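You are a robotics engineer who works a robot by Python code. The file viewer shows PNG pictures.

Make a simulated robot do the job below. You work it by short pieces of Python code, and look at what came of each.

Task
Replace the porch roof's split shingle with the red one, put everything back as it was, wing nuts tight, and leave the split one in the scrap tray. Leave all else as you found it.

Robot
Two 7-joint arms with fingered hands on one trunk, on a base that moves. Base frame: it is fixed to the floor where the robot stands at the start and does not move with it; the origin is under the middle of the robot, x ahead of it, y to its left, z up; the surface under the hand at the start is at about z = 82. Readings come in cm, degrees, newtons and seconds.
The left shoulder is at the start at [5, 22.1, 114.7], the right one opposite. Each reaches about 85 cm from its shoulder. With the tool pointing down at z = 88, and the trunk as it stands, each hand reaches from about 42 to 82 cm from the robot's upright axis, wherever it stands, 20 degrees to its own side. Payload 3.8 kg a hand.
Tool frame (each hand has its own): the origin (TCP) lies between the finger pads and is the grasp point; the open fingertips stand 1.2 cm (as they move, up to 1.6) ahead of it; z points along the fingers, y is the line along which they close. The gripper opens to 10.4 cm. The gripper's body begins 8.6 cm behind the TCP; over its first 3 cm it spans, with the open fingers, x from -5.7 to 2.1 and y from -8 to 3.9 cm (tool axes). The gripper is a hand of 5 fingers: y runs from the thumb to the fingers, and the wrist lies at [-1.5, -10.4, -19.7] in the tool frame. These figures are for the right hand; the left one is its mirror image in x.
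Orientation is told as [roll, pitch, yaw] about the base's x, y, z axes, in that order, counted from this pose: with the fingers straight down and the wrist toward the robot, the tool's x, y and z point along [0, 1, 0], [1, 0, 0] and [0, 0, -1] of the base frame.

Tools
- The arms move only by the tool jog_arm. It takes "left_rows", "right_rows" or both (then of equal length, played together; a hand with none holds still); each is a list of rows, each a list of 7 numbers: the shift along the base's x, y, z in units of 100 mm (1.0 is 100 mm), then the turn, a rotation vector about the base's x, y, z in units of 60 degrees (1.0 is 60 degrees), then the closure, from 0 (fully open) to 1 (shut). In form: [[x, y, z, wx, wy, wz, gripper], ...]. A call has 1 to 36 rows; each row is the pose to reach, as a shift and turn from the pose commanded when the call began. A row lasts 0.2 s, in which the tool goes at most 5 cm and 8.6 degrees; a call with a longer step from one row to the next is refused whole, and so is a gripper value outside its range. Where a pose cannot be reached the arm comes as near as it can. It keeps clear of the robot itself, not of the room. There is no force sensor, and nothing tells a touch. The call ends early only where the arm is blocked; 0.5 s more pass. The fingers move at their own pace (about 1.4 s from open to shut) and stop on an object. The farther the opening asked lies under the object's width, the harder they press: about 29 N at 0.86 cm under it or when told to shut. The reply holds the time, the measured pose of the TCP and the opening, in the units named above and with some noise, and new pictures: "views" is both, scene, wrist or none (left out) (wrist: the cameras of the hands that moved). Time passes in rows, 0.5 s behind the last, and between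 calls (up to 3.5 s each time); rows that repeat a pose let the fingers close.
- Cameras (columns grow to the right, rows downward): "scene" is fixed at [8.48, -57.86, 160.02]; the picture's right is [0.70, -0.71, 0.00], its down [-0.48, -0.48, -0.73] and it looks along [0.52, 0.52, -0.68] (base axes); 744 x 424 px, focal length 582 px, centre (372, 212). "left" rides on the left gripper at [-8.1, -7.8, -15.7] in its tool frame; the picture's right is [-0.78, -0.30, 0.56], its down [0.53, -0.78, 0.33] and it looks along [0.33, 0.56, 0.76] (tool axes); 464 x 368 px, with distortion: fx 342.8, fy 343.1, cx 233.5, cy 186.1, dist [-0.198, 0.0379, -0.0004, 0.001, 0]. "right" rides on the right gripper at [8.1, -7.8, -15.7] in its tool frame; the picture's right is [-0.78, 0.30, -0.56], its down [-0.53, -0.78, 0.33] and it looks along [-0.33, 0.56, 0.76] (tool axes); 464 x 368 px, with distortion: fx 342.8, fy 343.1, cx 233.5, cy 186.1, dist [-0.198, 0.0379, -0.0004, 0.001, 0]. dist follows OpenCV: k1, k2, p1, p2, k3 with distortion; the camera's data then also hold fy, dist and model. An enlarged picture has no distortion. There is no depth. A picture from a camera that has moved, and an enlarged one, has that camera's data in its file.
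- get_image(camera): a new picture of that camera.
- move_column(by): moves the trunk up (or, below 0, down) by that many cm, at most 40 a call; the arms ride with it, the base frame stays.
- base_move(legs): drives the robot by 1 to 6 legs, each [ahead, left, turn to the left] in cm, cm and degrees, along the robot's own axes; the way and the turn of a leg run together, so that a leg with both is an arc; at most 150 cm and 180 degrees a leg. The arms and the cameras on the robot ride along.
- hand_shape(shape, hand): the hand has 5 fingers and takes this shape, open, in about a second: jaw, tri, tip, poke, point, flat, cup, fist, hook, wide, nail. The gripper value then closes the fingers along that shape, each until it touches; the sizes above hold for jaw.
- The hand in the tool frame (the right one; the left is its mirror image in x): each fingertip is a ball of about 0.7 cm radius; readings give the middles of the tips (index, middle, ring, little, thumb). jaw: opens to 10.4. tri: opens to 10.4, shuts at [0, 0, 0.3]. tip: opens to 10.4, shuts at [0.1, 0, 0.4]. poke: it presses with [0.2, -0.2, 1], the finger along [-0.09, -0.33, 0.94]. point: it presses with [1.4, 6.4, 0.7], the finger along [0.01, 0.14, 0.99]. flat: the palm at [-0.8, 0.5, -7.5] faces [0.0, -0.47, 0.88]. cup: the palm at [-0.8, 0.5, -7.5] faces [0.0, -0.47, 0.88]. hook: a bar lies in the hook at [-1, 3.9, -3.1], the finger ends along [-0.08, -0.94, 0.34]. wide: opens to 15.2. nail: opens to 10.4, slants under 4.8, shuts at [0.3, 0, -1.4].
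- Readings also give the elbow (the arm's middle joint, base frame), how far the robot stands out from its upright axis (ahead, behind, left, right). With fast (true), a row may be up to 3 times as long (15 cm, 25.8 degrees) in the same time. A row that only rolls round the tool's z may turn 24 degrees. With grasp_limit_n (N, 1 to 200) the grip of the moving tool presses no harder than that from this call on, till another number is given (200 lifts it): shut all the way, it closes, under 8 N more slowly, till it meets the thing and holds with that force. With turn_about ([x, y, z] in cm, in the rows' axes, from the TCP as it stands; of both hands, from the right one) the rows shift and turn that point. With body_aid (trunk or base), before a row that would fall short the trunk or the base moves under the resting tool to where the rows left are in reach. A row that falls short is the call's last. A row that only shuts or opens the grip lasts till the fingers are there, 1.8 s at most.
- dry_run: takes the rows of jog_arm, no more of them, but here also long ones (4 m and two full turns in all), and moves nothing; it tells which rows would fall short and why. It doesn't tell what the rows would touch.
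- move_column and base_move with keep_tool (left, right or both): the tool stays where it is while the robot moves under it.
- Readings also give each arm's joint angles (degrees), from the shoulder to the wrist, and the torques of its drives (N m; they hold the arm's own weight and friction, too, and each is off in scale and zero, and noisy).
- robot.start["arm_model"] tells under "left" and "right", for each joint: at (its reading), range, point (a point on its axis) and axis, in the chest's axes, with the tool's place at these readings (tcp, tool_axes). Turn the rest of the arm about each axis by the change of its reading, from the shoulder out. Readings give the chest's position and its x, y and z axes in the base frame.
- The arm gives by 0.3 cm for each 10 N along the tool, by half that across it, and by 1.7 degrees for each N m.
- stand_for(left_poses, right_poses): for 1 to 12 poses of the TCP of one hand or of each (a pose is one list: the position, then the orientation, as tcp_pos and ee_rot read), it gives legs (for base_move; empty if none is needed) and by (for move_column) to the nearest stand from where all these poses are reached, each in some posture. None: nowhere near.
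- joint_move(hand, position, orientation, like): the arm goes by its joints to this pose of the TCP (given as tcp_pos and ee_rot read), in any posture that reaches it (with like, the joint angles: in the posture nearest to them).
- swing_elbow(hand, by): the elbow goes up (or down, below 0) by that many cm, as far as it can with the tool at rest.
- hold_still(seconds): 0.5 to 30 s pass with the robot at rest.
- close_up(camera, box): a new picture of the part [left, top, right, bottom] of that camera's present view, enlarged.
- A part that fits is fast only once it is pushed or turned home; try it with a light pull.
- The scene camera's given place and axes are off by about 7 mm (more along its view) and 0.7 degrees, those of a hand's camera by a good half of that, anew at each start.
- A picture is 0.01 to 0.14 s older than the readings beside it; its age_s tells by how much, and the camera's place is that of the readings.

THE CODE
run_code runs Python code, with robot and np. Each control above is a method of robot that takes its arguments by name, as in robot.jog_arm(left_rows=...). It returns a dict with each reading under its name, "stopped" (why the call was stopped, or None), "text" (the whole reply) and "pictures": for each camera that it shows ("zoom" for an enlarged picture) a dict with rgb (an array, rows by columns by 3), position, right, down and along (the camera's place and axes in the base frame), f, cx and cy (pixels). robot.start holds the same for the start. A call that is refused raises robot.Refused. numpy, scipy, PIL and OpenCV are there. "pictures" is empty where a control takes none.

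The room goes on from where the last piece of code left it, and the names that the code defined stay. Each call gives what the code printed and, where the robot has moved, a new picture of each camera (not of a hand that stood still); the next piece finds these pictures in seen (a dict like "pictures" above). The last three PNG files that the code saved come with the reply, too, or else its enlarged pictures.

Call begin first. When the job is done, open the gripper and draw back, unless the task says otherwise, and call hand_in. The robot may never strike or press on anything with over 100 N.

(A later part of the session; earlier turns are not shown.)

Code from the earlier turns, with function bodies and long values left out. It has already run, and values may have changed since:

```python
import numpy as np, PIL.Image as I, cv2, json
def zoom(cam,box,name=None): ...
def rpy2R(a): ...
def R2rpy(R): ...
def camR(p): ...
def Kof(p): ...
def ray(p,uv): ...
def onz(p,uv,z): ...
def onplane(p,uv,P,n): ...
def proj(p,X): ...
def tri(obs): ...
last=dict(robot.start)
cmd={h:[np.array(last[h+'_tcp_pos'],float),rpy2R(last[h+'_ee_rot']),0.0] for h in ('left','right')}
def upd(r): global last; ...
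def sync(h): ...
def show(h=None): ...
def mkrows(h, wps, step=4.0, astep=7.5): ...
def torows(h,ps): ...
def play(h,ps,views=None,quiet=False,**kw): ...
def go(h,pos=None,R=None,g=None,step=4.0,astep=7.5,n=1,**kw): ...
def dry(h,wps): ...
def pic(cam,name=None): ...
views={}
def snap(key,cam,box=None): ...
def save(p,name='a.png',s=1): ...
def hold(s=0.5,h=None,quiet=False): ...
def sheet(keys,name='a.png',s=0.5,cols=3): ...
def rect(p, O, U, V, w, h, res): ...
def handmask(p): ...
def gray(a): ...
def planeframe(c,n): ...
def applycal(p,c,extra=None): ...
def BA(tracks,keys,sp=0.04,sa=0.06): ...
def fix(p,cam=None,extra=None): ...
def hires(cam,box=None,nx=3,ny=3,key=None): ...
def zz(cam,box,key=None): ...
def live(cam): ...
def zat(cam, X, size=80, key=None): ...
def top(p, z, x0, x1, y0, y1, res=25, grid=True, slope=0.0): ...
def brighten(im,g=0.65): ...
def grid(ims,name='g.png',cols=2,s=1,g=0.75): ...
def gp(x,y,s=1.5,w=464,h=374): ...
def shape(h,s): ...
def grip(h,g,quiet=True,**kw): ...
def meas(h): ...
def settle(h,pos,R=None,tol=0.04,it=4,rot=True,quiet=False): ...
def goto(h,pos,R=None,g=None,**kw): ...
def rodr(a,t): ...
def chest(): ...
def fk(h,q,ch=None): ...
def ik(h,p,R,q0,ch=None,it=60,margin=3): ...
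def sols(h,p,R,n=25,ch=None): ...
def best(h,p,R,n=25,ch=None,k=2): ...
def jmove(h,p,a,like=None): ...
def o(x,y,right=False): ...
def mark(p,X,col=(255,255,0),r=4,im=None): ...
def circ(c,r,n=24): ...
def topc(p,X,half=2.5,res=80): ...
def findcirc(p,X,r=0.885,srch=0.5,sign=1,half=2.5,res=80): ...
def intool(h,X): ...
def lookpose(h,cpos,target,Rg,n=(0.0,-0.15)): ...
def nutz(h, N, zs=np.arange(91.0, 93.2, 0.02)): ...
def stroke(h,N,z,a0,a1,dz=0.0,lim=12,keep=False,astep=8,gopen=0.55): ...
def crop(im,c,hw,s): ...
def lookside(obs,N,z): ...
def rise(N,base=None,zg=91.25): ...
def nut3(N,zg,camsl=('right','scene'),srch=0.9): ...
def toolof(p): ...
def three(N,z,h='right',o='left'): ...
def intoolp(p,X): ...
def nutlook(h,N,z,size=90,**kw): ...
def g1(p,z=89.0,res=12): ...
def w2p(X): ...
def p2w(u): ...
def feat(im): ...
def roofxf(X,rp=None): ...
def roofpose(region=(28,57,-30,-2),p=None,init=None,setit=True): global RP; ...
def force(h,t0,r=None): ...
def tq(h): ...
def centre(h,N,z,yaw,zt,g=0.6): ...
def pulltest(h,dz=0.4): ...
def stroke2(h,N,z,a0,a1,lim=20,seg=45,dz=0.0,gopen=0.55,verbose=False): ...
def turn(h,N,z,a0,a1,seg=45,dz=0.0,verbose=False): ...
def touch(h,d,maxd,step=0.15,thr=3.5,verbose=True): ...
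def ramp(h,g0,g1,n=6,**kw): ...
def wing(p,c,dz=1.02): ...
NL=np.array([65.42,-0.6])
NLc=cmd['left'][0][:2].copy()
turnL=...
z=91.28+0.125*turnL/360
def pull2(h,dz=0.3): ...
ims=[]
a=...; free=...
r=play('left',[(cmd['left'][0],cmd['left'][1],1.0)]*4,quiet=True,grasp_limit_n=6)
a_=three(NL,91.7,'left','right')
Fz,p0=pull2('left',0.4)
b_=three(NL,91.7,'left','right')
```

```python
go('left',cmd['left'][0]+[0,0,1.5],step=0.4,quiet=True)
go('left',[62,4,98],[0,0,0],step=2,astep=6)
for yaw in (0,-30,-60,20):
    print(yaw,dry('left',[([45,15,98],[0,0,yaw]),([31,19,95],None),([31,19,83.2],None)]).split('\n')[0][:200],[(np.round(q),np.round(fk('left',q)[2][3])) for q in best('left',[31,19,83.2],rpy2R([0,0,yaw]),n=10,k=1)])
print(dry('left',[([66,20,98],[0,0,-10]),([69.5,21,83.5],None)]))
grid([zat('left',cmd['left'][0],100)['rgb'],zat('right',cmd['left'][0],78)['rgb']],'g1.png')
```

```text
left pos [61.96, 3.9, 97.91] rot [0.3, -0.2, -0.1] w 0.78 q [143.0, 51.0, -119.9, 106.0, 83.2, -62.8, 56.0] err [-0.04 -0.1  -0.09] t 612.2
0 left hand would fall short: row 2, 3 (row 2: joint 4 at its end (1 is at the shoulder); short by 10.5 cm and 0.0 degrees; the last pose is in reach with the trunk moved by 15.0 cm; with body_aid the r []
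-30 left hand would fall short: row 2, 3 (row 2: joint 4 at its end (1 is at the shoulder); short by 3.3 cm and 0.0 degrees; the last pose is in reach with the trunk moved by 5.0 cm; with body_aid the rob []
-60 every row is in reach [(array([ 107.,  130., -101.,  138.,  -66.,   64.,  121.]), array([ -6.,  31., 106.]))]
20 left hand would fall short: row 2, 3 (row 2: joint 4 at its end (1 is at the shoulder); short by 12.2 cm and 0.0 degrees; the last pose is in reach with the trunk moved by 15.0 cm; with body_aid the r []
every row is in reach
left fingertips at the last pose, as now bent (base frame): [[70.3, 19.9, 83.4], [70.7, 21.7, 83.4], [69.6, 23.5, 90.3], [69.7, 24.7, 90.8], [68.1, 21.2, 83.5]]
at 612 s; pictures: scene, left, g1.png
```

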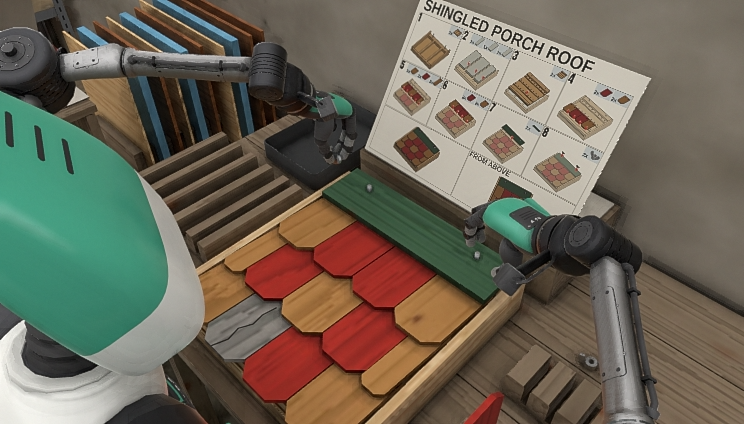

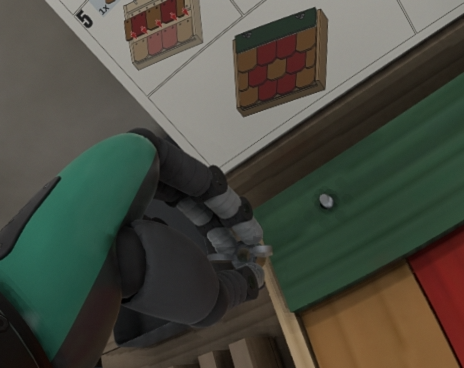

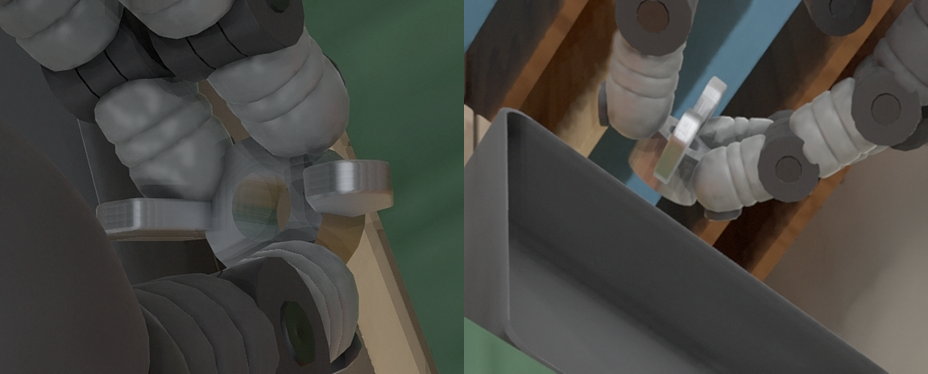

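```python
go('left',[66,20,97],[0,0,-10],step=2.5,quiet=True)
go('left',[71,21,93],step=2,quiet=True); print(last['left_elbow'])
go('left',[71,21,85.2],step=1.2); print(last['left_elbow'],last['left_fingertips'])
go('left',[71,21,84.6],quiet=True)
hit=touch('left',[0,0,-1],1.8,thr=2.5); print(hit)
grid([zat('left',cmd['left'][0],100)['rgb'],zat('left',cmd['left'][0],300)['rgb']],'g1.png')
```

```text
[28.31, 29.15, 113.88]
left pos [71.03, 20.98, 85.39] rot [0.1, -0.1, -9.8] w 0.75 q [120.0, 55.0, -120.1, 72.7, 100.7, -40.7, 5.7] err [ 0.03 -0.02  0.19] t 617.3
[28.97, 29.08, 111.39] [[-0.87, 0.9, 0.42], [0.89, 0.97, 0.38], [2.51, -0.48, -6.54], [3.68, -0.47, -7.01], [-0.11, -1.41, 0.26]]
   [71.  21.  84.3] lag 0.01 F [ 1.71 -0.69 -0.3 ]
   [71.   21.   84.15] lag 0.13 F [ 0.35 -0.83  0.35]
   [71. 21. 84.] lag 0.14 F [ 2.1  -0.4  -1.33]
   [71.   21.   83.85] lag 0.06 F [-0.28  0.31  0.93]
   [71.  21.  83.7] lag 0.04 F [ 1.09 -0.24 -0.13]
   [71.   21.   83.55] lag 0.16 F [ 1.47 -0.35 -1.29]
   [71.  21.  83.4] lag 0.22 F [ 1.43  0.   -2.08]
   [71.   21.   83.25] lag 0.24 F [ 1.74  0.6  -4.29]
True
at 623 s; pictures: scene, left, g1.png
```

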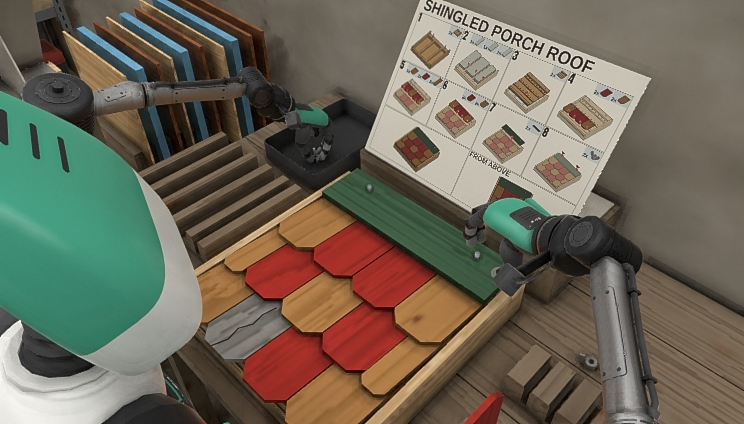

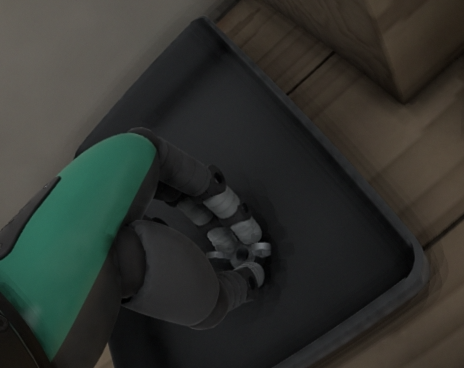

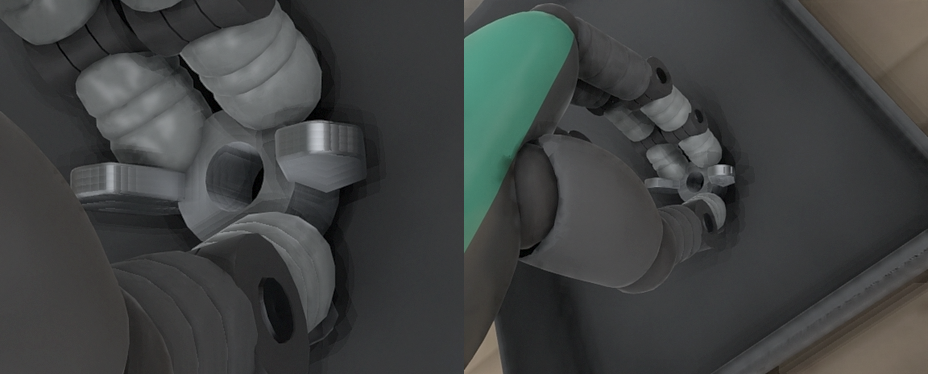

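```python
go('left',[71,21,83.45],quiet=True)
ramp('left',0.9,0.6,6)
go('left',[71,21,90],step=1.5,quiet=True); hold(0.5,quiet=True)
p=zat('left',[71,21,83.5],100); c,s,im=findcirc(p,[71,21,83.5]); w,im2=wing(p,c); print(c,s,w); NUT_L_PARK=(c,w)
go('left',[66,18,98],step=3,quiet=True)
p_,R_=lookpose('left',np.array([50,20,110.]),[62,-12,89.5],[0,0,-70],n=(0.1,-0.2)); go('left',p_,R_); print(last['left_elbow'])
go('right',[58,-20,102],[0,0,0]); shape('right','jaw'); hold(0.5,quiet=True)
hires('right',key='g_r'); hires('left',key='g_l'); 
save(np.vstack([brighten(top(views[k],90.0,56,74,-34,9,30)) for k in ('g_r','g_l')]),'g1.png'); grid([im,im2],'g2.png')
```

```text
[70.89 20.9  83.5 ] 20.825669185664722 -29.0
left pos [59.86, 10.09, 96.77] rot [-2.9, -17.2, -76.6] w 4.06 q [117.5, 62.4, -101.9, 77.1, 147.3, -71.7, -69.6] err [0.03 0.09 0.2 ] t 633.0
[26.51, 31.27, 110.92]
right pos [57.88, -20.05, 101.99] rot [0.1, -0.4, -0.3] w 4.13 q [148.8, 28.9, -117.5, 104.8, 91.3, -65.7, 74.3] err [-0.12 -0.05 -0.01] t 635.5
at 637 s; pictures: scene, right, left, g1.png, g2.png
```

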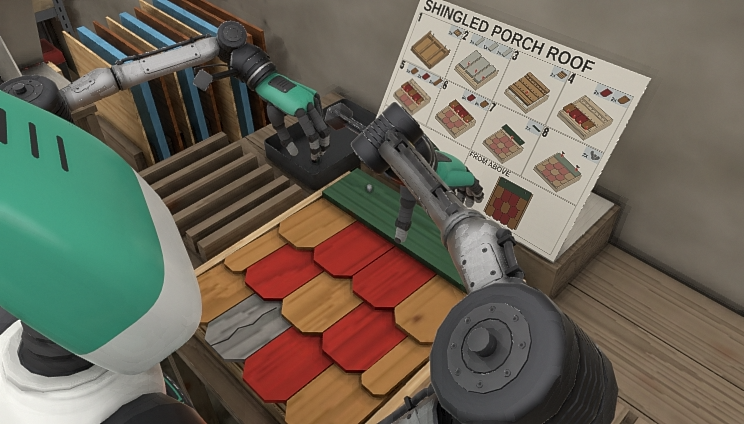

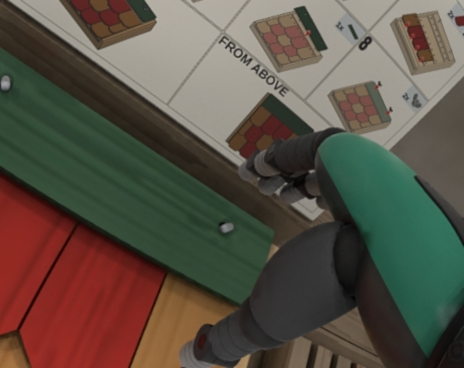

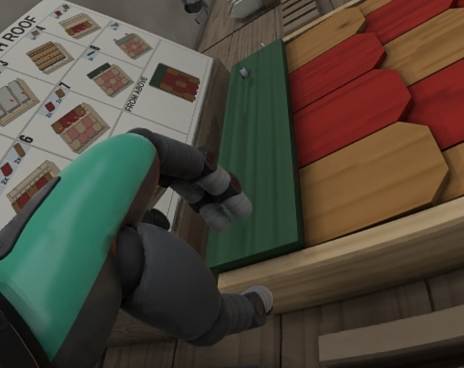

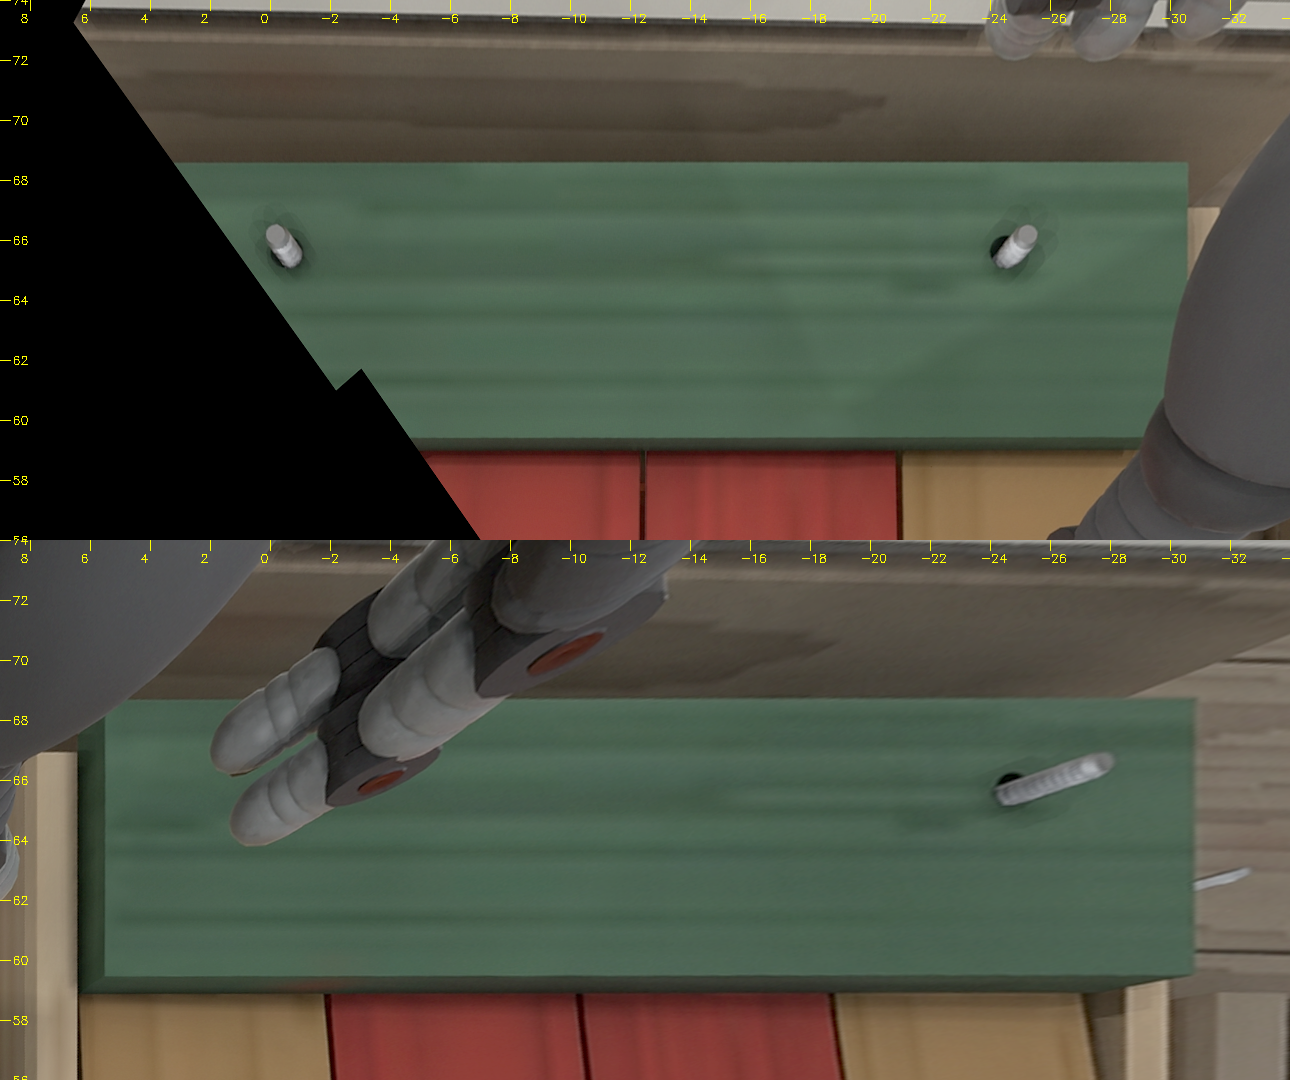

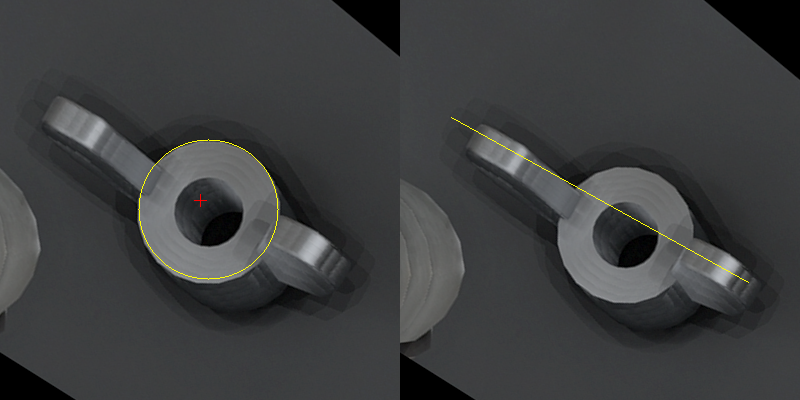

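```python
RC=np.array([63.98,-12.5])
go('right',np.r_[RC,96],[0,0,0],g=0.02,step=2.5); 
go('right',np.r_[RC,92.0],step=1.5); hold(0.5,'right'); print(last['right_fingertips'])
def edgeview(h,z,x0,x1,y0,y1,res=50,size=None):
    p=hires(h,box=[60,100,400,368],nx=2,ny=2); P_,R_=toolof(p); im=brighten(top(p,z,x0,x1,y0,y1,res))
    T=np.array(last[h+'_fingertips'])@R_.T+P_
    for t in T[[0,1,2,4]]: cv2.circle(im,(int((y1-t[1])*res),int((x1-t[0])*res)),int(0.7*res),(0,255,255),1)
    return im,p
im,p=edgeview('right',90.0,56,73,-20,-2); print(toolof(p)[0])
grid([im,zat('left',np.r_[RC,90.5],170)['rgb']],'g1.png')
```

```text
right pos [63.85, -12.52, 95.96] rot [-0.1, -0.1, 0.0] w 9.34 q [136.7, 11.6, -117.7, 85.6, 88.3, -61.4, 75.3] err [-0.13 -0.02 -0.04] t 639.0
right pos [63.69, -12.58, 92.03] rot [0.0, -0.2, 0.0] w 9.34 q [131.9, 12.8, -117.0, 87.6, 81.7, -61.0, 79.1] err [-0.29 -0.08  0.03] t 640.1
right pos [63.71, -12.58, 92.03] rot [0.0, -0.2, 0.0] w 9.34 q [132.0, 12.8, -117.0, 87.6, 81.7, -61.0, 79.0] err [-0.27 -0.08  0.03] t 640.8
[[0.57, 5.83, 0.31], [-1.08, 5.77, 0.32], [-2.76, 5.79, 0.06], [-4.31, 5.55, -1.81], [-0.01, -5.82, 0.26]]
[ 63.92 -12.65  92.03]
at 643 s; pictures: scene, right, g1.png
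```

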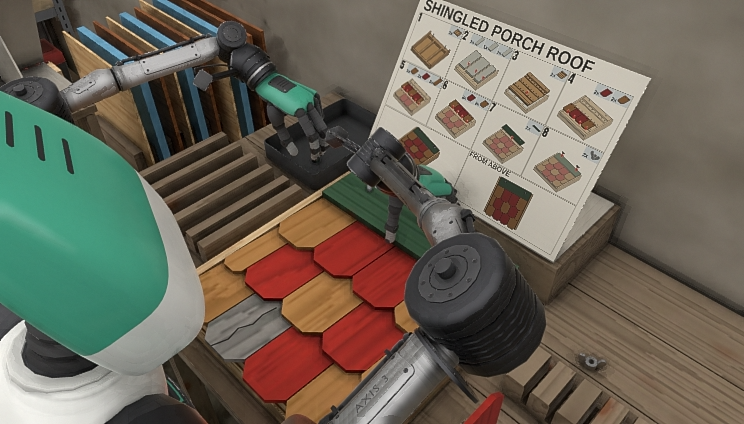

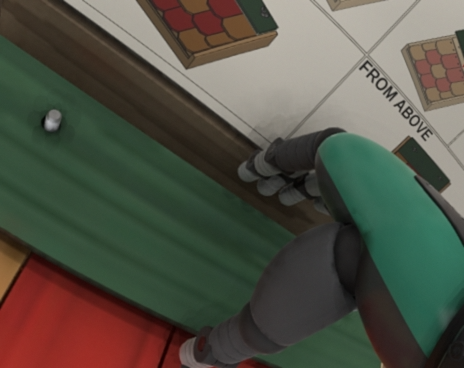

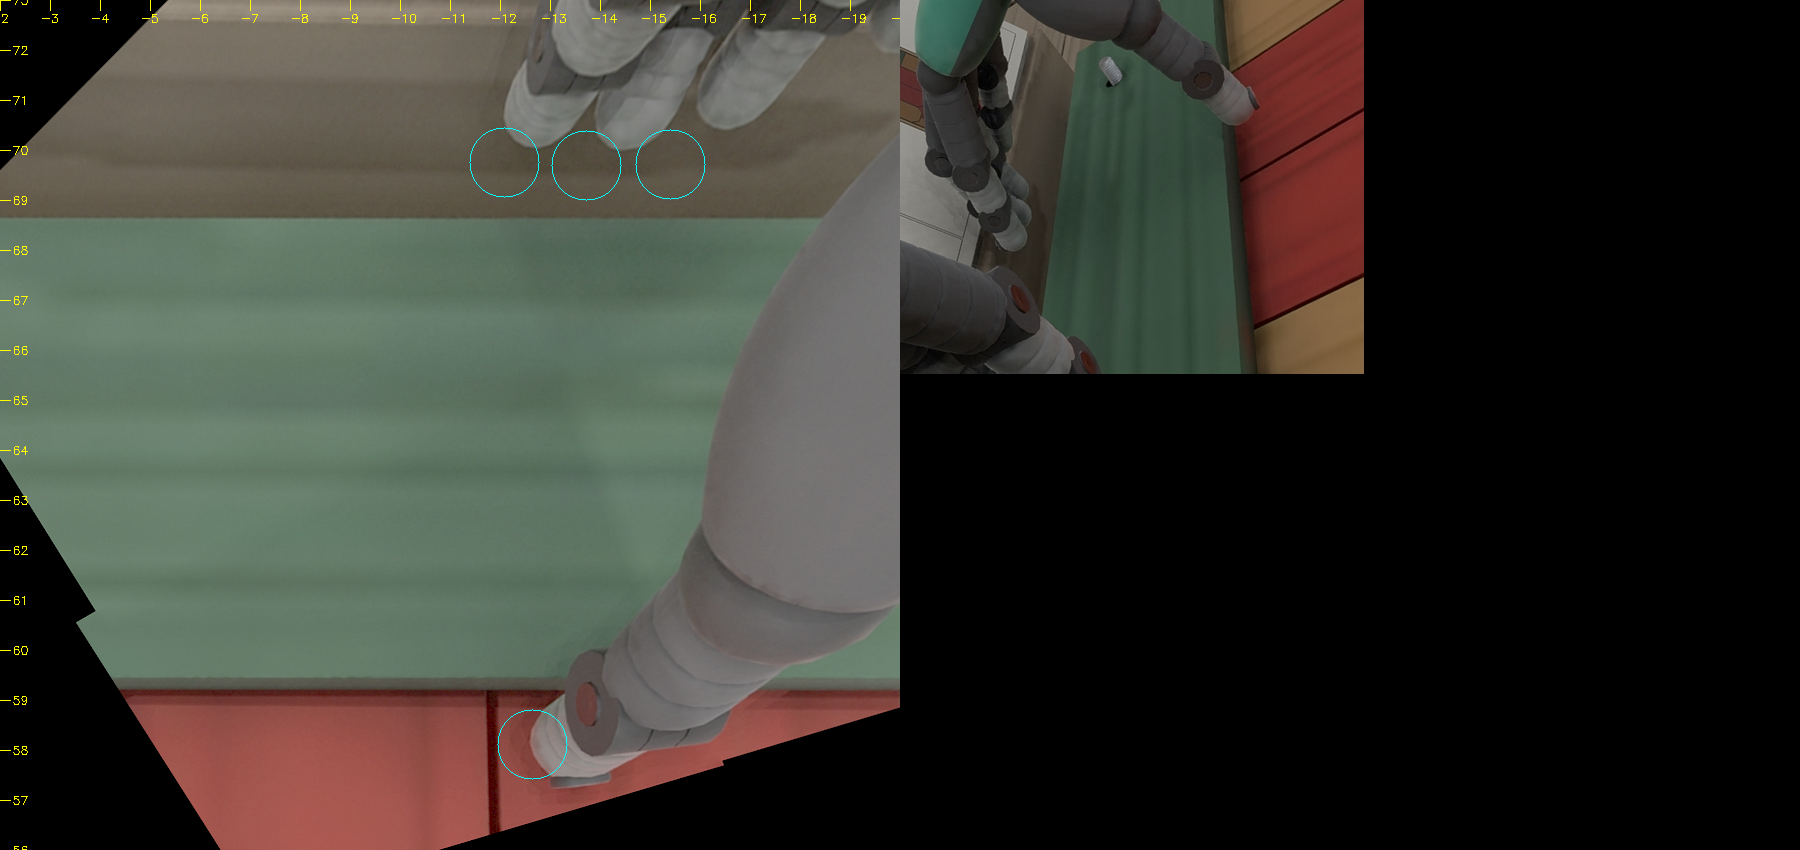

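```python
go('right',[56,-14,98],[0,0,0],step=2,quiet=True)
def sideview(h,o,res=40,xoff=0.3):
    P_,R_=meas(h); pl=live(o); c=proj(pl,[P_+R_@[0,y,z] for y in (-9,9) for z in (2,-9)])
    b=[max(0,c[:,0].min()),max(0,c[:,1].min()),min(464,c[:,0].max()),min(368,c[:,1].max())]
    p=zz(o,b); s=1 if h=='right' else -1
    im,_=rect(p,P_+R_@[s*xoff,9,-9],-R_[:,1],R_[:,2],18,12,res); im=brighten(im,0.6).copy()
    for t in np.array(last[h+'_fingertips'])[[0,4]]: cv2.circle(im,(int((9-t[1])*res),int((t[2]+9)*res)),int(0.7*res),(0,255,255),1)
    for y in (-4.4,4.4): cv2.line(im,(int((9-y)*res),7*res),(int((9-y)*res),12*res),(255,255,0),1)
    return im
p_,R_=lookpose('left',np.array([54,22,108.]),[56,-14,100],[0,0,-80],n=(0.2,-0.15)); print(p_,R2rpy(R_)); d=dry('left',[(p_,R_)]); print(d)
if d.startswith('every'): go('left',p_,R_); print(last['left_elbow'])
ims=[]
grip('right',0.155,grasp_limit_n=15); hold(0.5,quiet=True); print(last['right_grip_width'],last['right_fingertips']); ims.append(sideview('right','left'))
shape('right','wide'); hold(0.5,quiet=True); print(last['right_grip_width'],last['right_fingertips']); ims.append(sideview('right','left'))
grip('right',0.42); hold(0.5,quiet=True); print(last['right_grip_width'],last['right_fingertips']); ims.append(sideview('right','left'))
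shape('right','tri'); grip('right',0.155); hold(0.5,quiet=True); print(last['right_grip_width'],last['right_fingertips']); ims.append(sideview('right','left'))
grid(ims,'g1.png',g=1)
```

```text
[ 61.23   5.59 100.55] [ -4.02 -40.92 -89.27]
every row is in reach
left fingertips at the last pose, as now bent (base frame): [[60.4, 3.2, 102.4], [62.1, 3.2, 102.3], [64.1, 9.7, 104.4], [65.3, 10.1, 104.7], [61.2, 7.5, 98.7]]
left pos [61.26, 5.64, 100.59] rot [-4.0, -41.1, -89.2] w 4.06 q [98.0, 51.4, -78.1, 59.3, 160.9, -86.4, -81.0] err [0.03 0.05 0.04] t 647.9
[30.88, 27.6, 105.81]
8.44 [[0.59, 5.04, 0.39], [-1.04, 5.05, 0.41], [-2.76, 5.15, 0.05], [-4.23, 4.98, -1.44], [0.03, -5.28, 0.21]]
15.16 [[0.72, 8.2, -1.42], [-1.12, 8.33, -1.34], [-2.73, 8.36, -1.68], [-4.55, 7.71, -3.79], [-0.02, -8.43, -1.63]]
8.72 [[0.55, 5.17, 0.41], [-1.11, 5.21, 0.48], [-2.72, 5.26, 0.02], [-4.22, 4.81, -1.51], [0.03, -5.21, 0.29]]
8.88 [[0.83, 4.85, 0.61], [-0.89, 5.1, 0.41], [-2.49, -0.85, -5.48], [-3.59, -0.8, -6.23], [0.02, -5.22, 0.3]]
at 656 s; pictures: scene, right, left, g1.png
```

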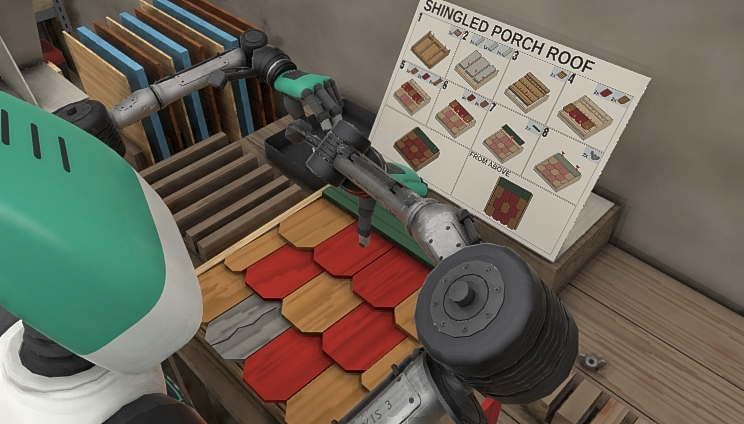

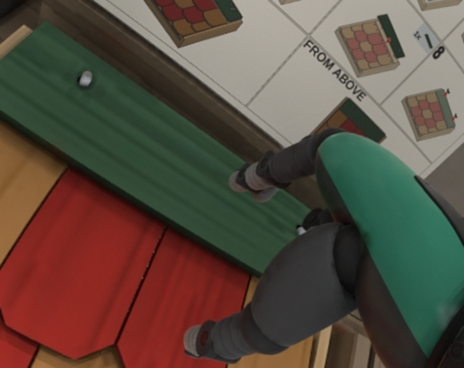

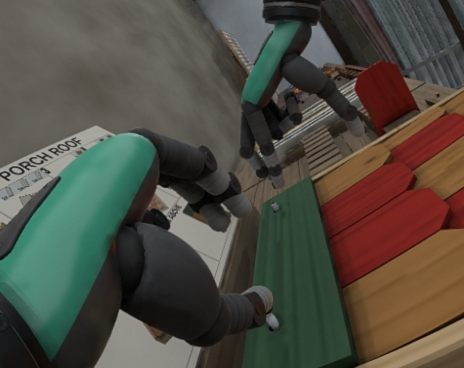

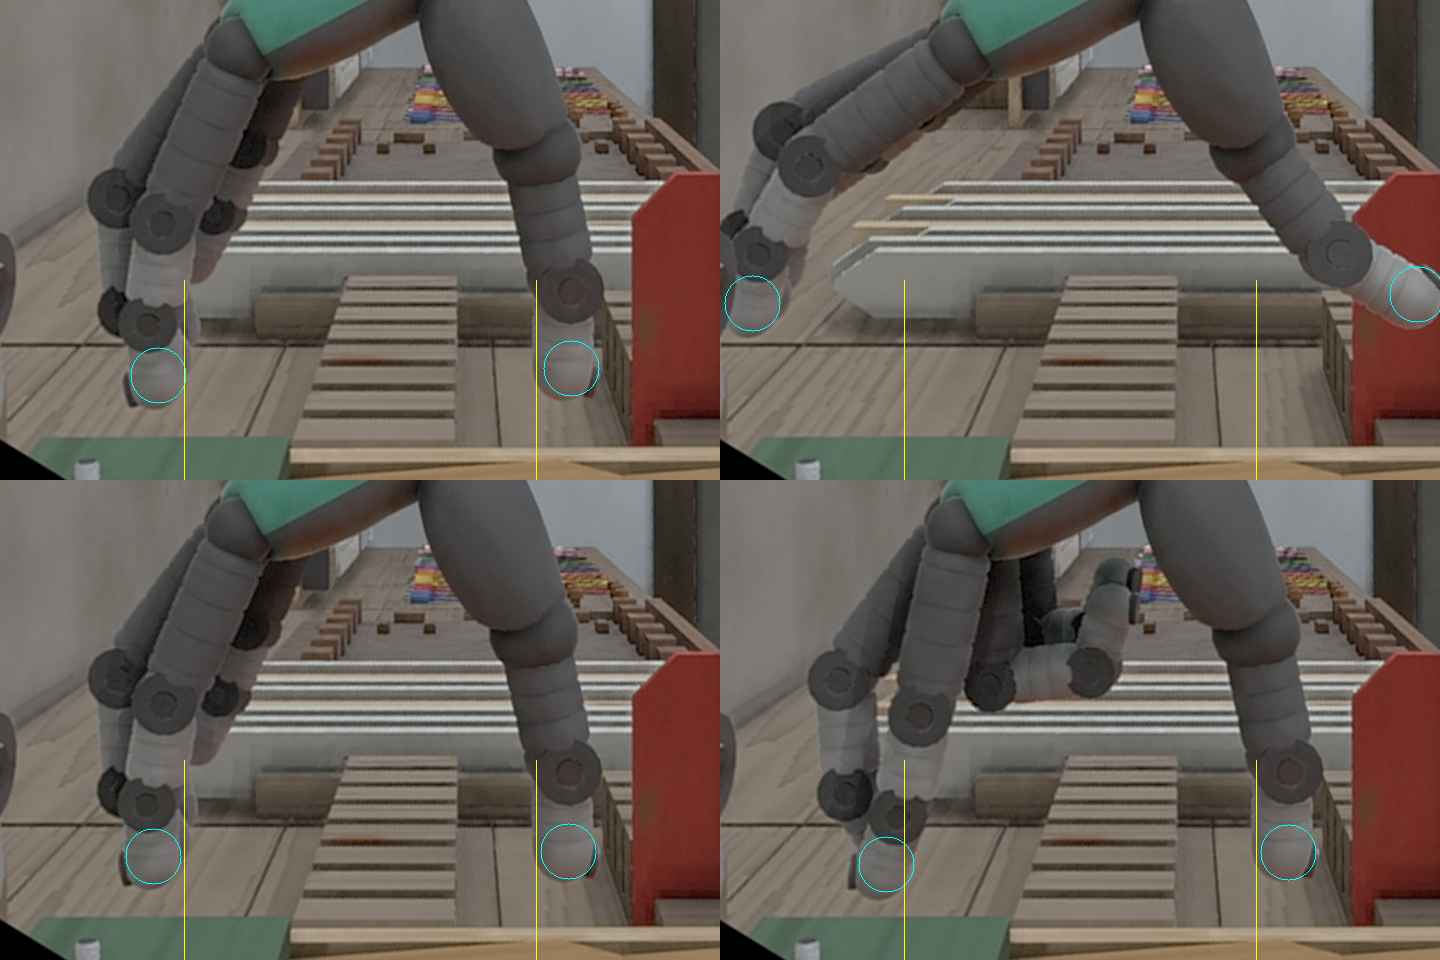

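```python
shape('right','jaw')
go('right',np.r_[RC+[0.08,0],94],[0,0,0],g=0.0,step=2.5,quiet=True)
go('right',np.r_[RC+[0.08,0],91.4],step=1.3,quiet=True); t0=tq('right')
for z in (90.9,90.4,90.0):
    go('right',np.r_[RC+[0.08,0],z],quiet=True); F=force('right',t0); print(z,meas('right')[0],F)
    if np.linalg.norm(F)>6: break
r=grip('right',1.0,quiet=False,grasp_limit_n=15); print(force('right',t0))
p_,R_=lookpose('left',np.array([48,22,108.]),[63,-12,90],[0,0,-70],n=(0.15,-0.2)); go('left',p_,R_); print(last['left_elbow'])
pl=zat('left',np.r_[RC,90.5],170); pr=zz('right',[100,110,400,368])
grid([pl['rgb'],pr['rgb']],'g1.png',s=1.5)
```

```text
90.9 [ 64.16 -12.44  90.82] [-0.05 -0.3  -0.28]
90.4 [ 64.21 -12.4   90.31] [-1.81 -0.67  0.48]
90.0 [ 64.03 -12.43  89.91] [-1.08 -0.46  0.25]
1.0 w 8.94 [[0.62, 5.13, 0.38], [-1.07, 5.15, 0.45], [-2.7, 5.21, -0.03], [-4.34, 4.83, -1.45], [-0.05, -5.15, 0.36]]
[ 0.38 -0.4   1.59]
left pos [59.62, 11.73, 96.53] rot [1.0, -23.7, -74.2] w 4.06 q [95.0, 69.0, -73.3, 82.1, 140.0, -69.6, -68.2] err [-0.07  0.1   0.06] t 663.9
[23.63, 33.02, 106.03]
at 664 s; pictures: scene, right, left, g1.png
```

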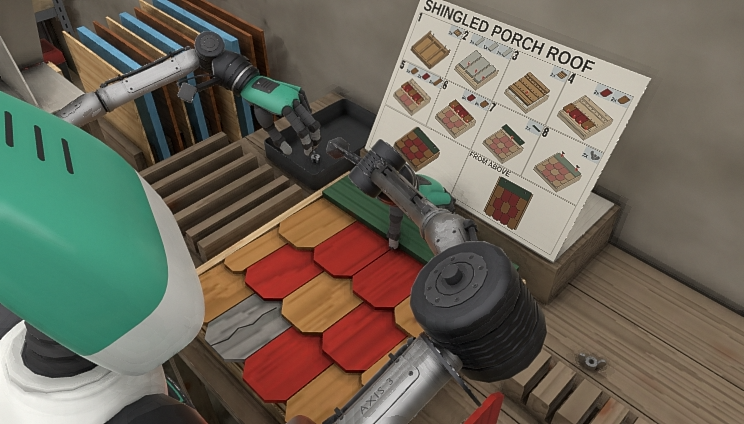

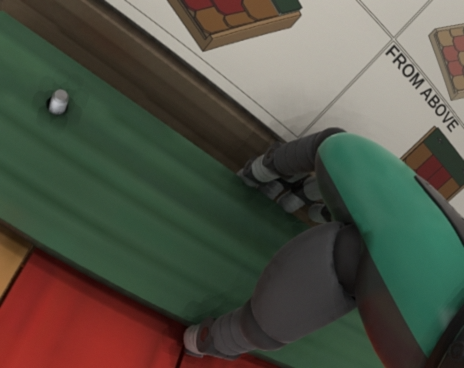

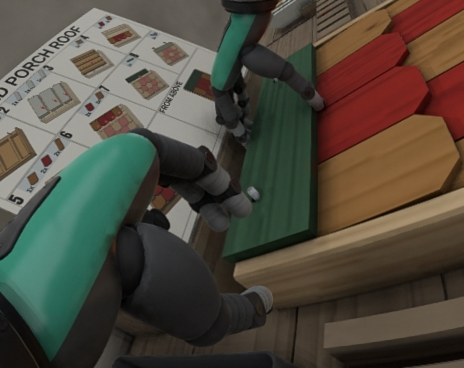

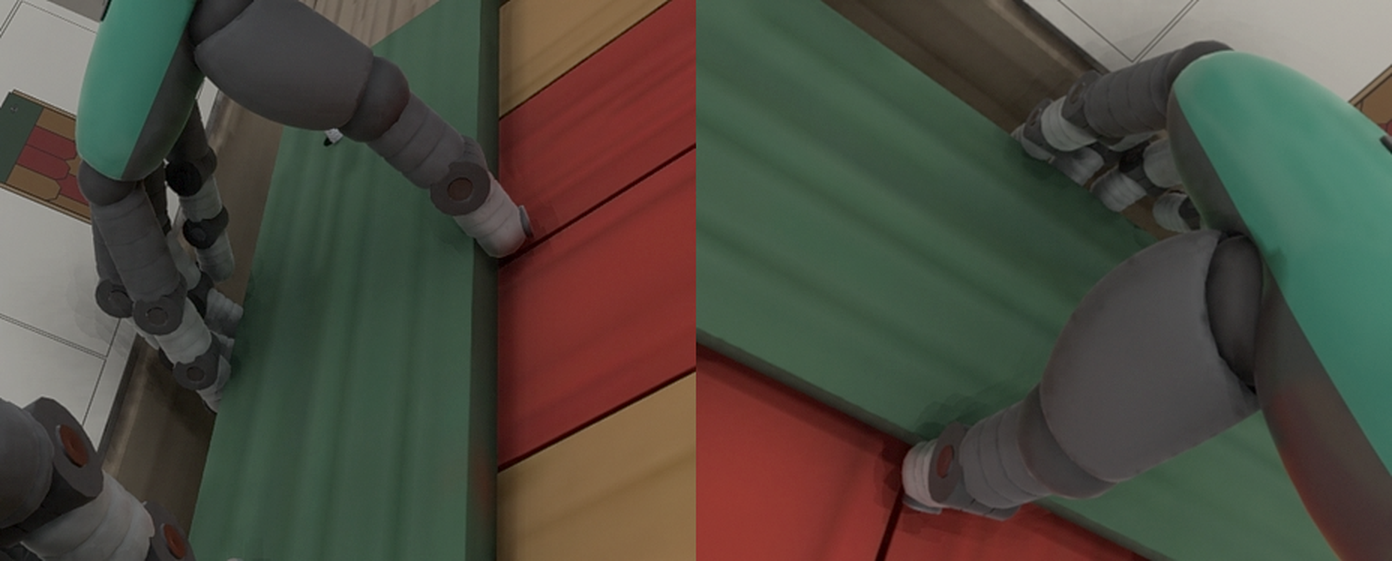

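```python
RIDGE_GRASP=[cmd['right'][0].copy(),meas('right')[0]]; views['ridge_in_hand0']=hires('right')
for i in range(6):
    r=go('right',cmd['right'][0]+[0,0,0.45],n=2,quiet=True); F=force('right',t0); print(meas('right')[0],F,r['right_grip_width'])
    if np.linalg.norm(F)>12: break
pl=zat('left',np.r_[RC,90.5],260); pr=zz('right',[0,40,300,300])
grid([pl['rgb'],pr['rgb']],'g1.png',s=1.5)
```

```text
[ 63.99 -12.47  90.35] [ 0.32 -0.01  3.47] 8.9
[ 63.91 -12.43  90.85] [-0.3  -0.49  2.55] 8.9
[ 63.95 -12.53  91.34] [ 0.19 -0.67  3.96] 8.9
[ 64.03 -12.48  91.73] [ 0.58 -0.62  4.02] 8.9
[ 63.96 -12.54  92.24] [-0.93 -0.17  3.13] 8.97
[ 64.04 -12.27  92.63] [-0.94 -0.65  3.22] 8.94
at 669 s; pictures: scene, right, g1.png
```

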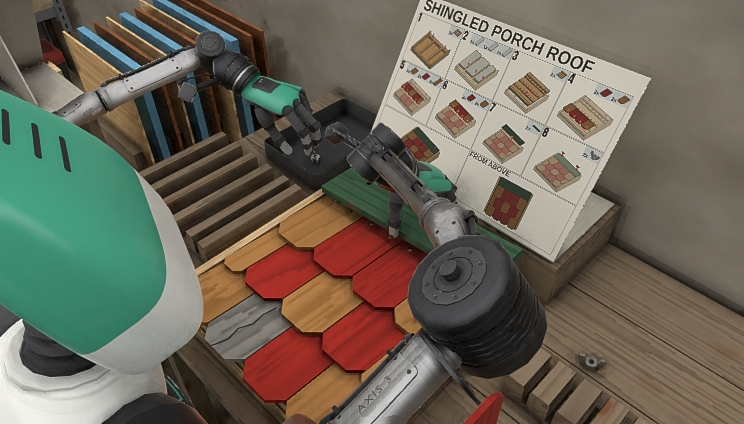

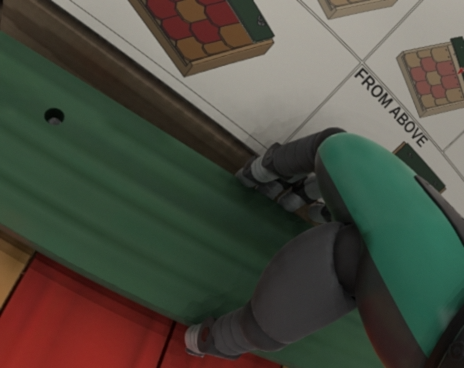

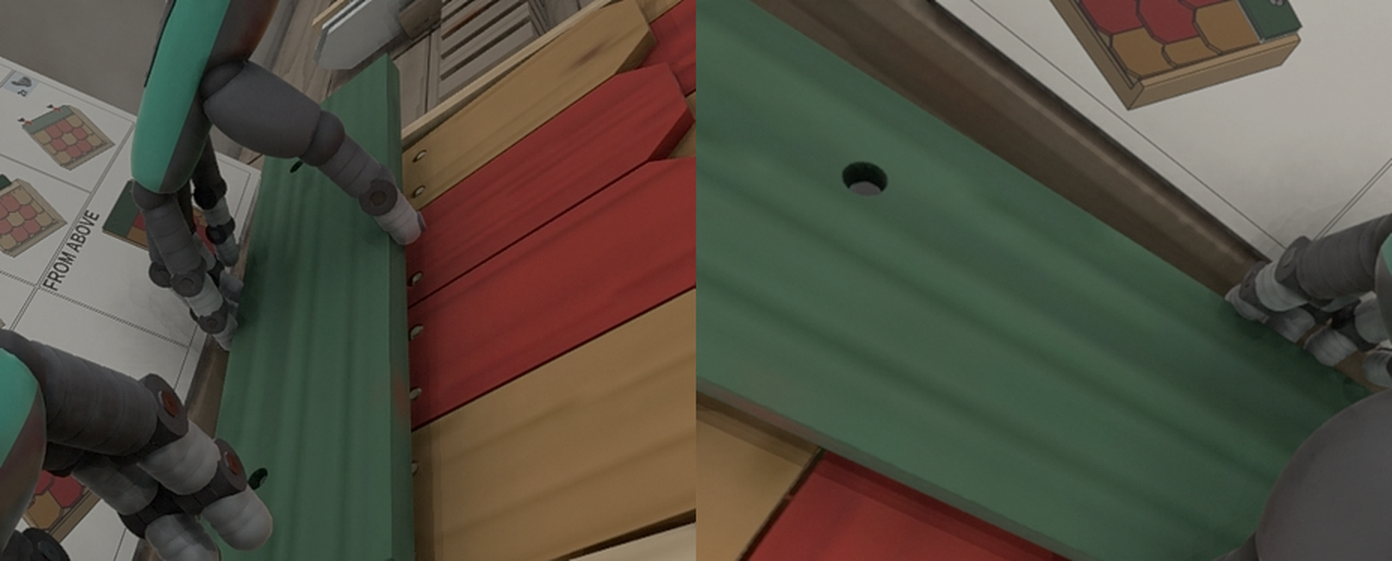

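```python
go('right',[62,-13,96],step=1.2,quiet=True)
go('right',[56.6,-52,96],[0,0,-1],step=2.0); print(last['right_elbow'],last['right_grip_width'])
p_,R_=lookpose('left',np.array([46,8,114.]),[57,-40,88],[0,0,-70],n=(0.1,-0.3)); print(p_); go('left',p_,R_)
rb=views['rb']
print('board corner',tri([(rb,(410,358)),(views['k1'],(1060,945))]))
save(np.hstack([brighten(top(views[k],87,30,80,-85,-55,16)) for k in ('rb','k1','r7')]),'g2.png')
grid([zat('left',[57,-52,92],200)['rgb'],zz('right',[0,0,464,368])['rgb']],'g1.png',s=1.5)
```

```text
right pos [56.59, -51.97, 95.88] rot [0.0, -0.1, -1.0] w 0.01 q [142.3, 83.0, -117.4, 111.9, 79.7, -66.8, 31.9] err [-0.01  0.03 -0.12] t 674.8
[15.96, -66.06, 110.31] 0.01
[ 54.69  -2.32 100.03]
left pos [54.72, -2.39, 99.98] rot [-5.6, -15.8, -78.8] w 4.06 q [103.9, 59.2, -77.0, 96.2, 131.2, -67.2, -43.9] err [ 0.03 -0.07 -0.05] t 676.2
board corner (array([ 42.54, -54.89, 107.62]), [5.21, 5.21])
at 676 s; pictures: scene, right, left, g2.png, g1.png
```

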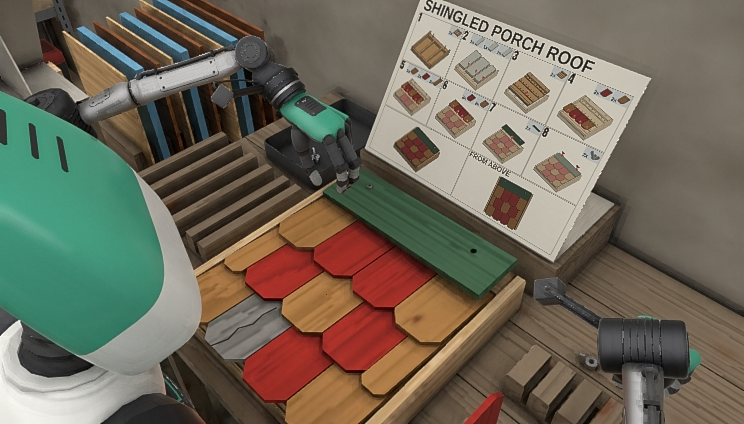

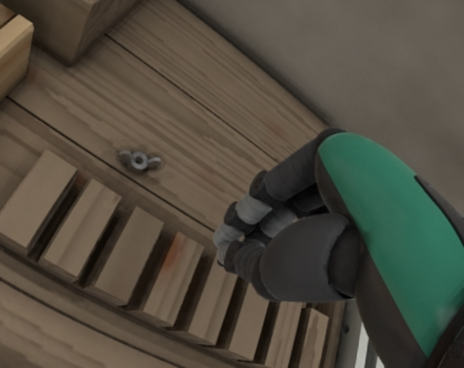

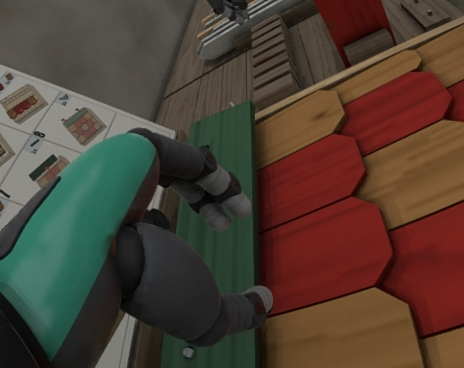

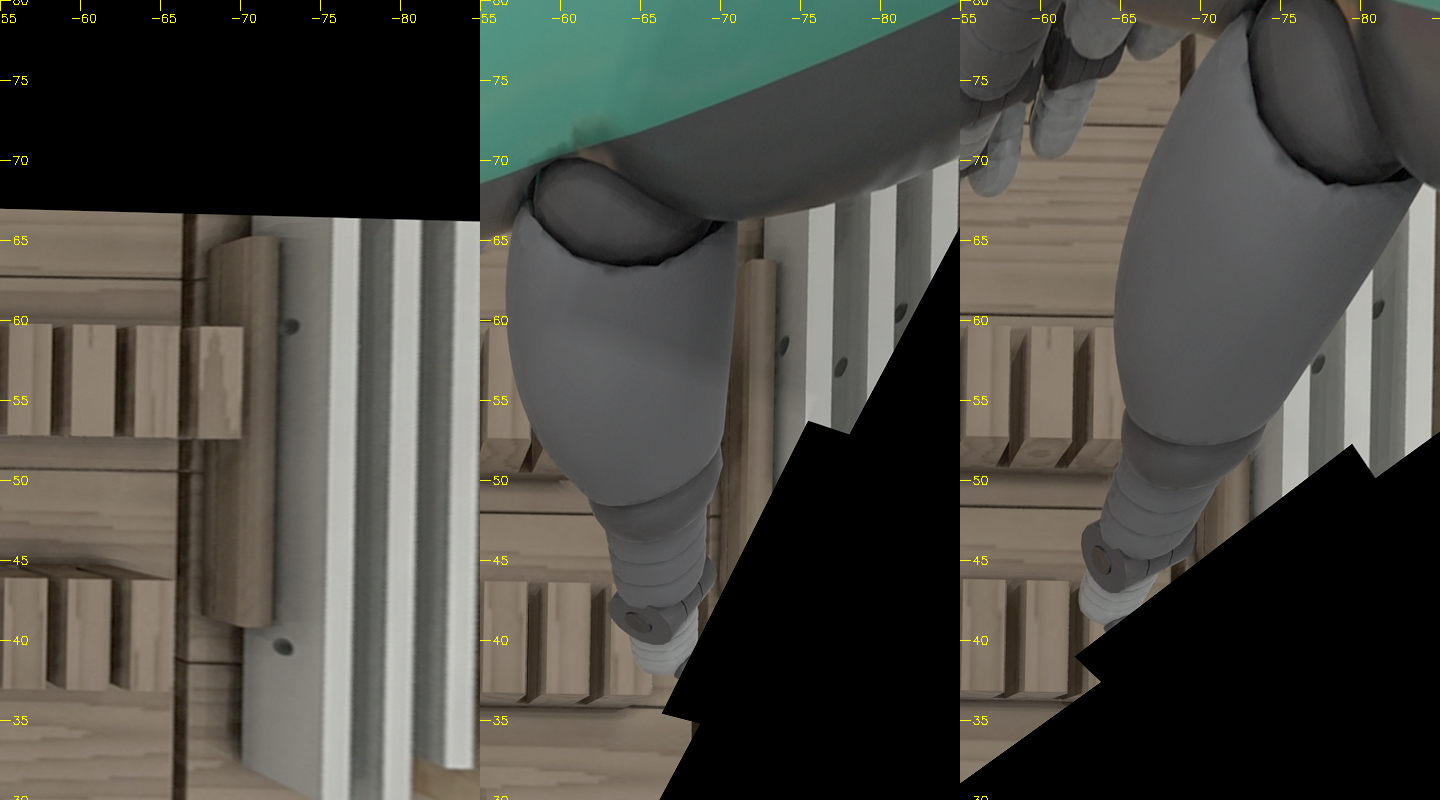

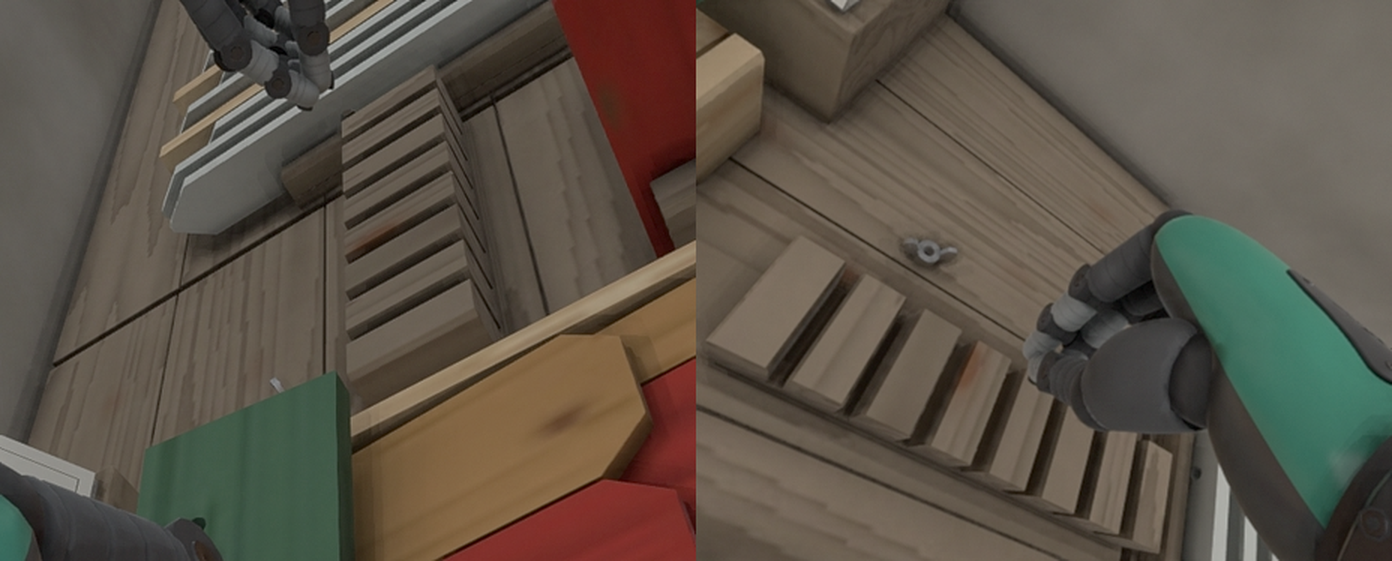

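```python
grip('right',0.0)
p_,R_=lookpose('left',np.array([48,22,108.]),[63,-12,90],[0,0,-70],n=(0.15,-0.2)); go('left',p_,R_)
go('right',[56,-32,102],[0,0,30],step=3); hold(0.5,quiet=True)
hires('right',key='g_r'); hires('left',key='g_l'); hires('scene',box=[280,150,540,330],nx=2,ny=2,key='g_s')
save(brighten(views['g_r']['rgb']),'g1.png'); save(brighten(views['g_l']['rgb']),'g2.png'); save(brighten(views['g_s']['rgb']),'g3.png')
```

```text
left pos [60.08, 11.68, 96.65] rot [0.7, -23.3, -73.6] w 4.06 q [92.3, 68.0, -70.0, 81.2, 138.1, -70.2, -67.2] err [0.39 0.05 0.18] t 682.9
right pos [55.76, -32.05, 101.7] rot [-0.3, -0.1, 30.0] w 9.74 q [142.0, 60.4, -110.7, 112.7, 98.5, -61.0, 22.7] err [-0.24 -0.05 -0.3 ] t 684.9
at 693 s; pictures: scene, right, left, g1.png, g2.png, g3.png
```

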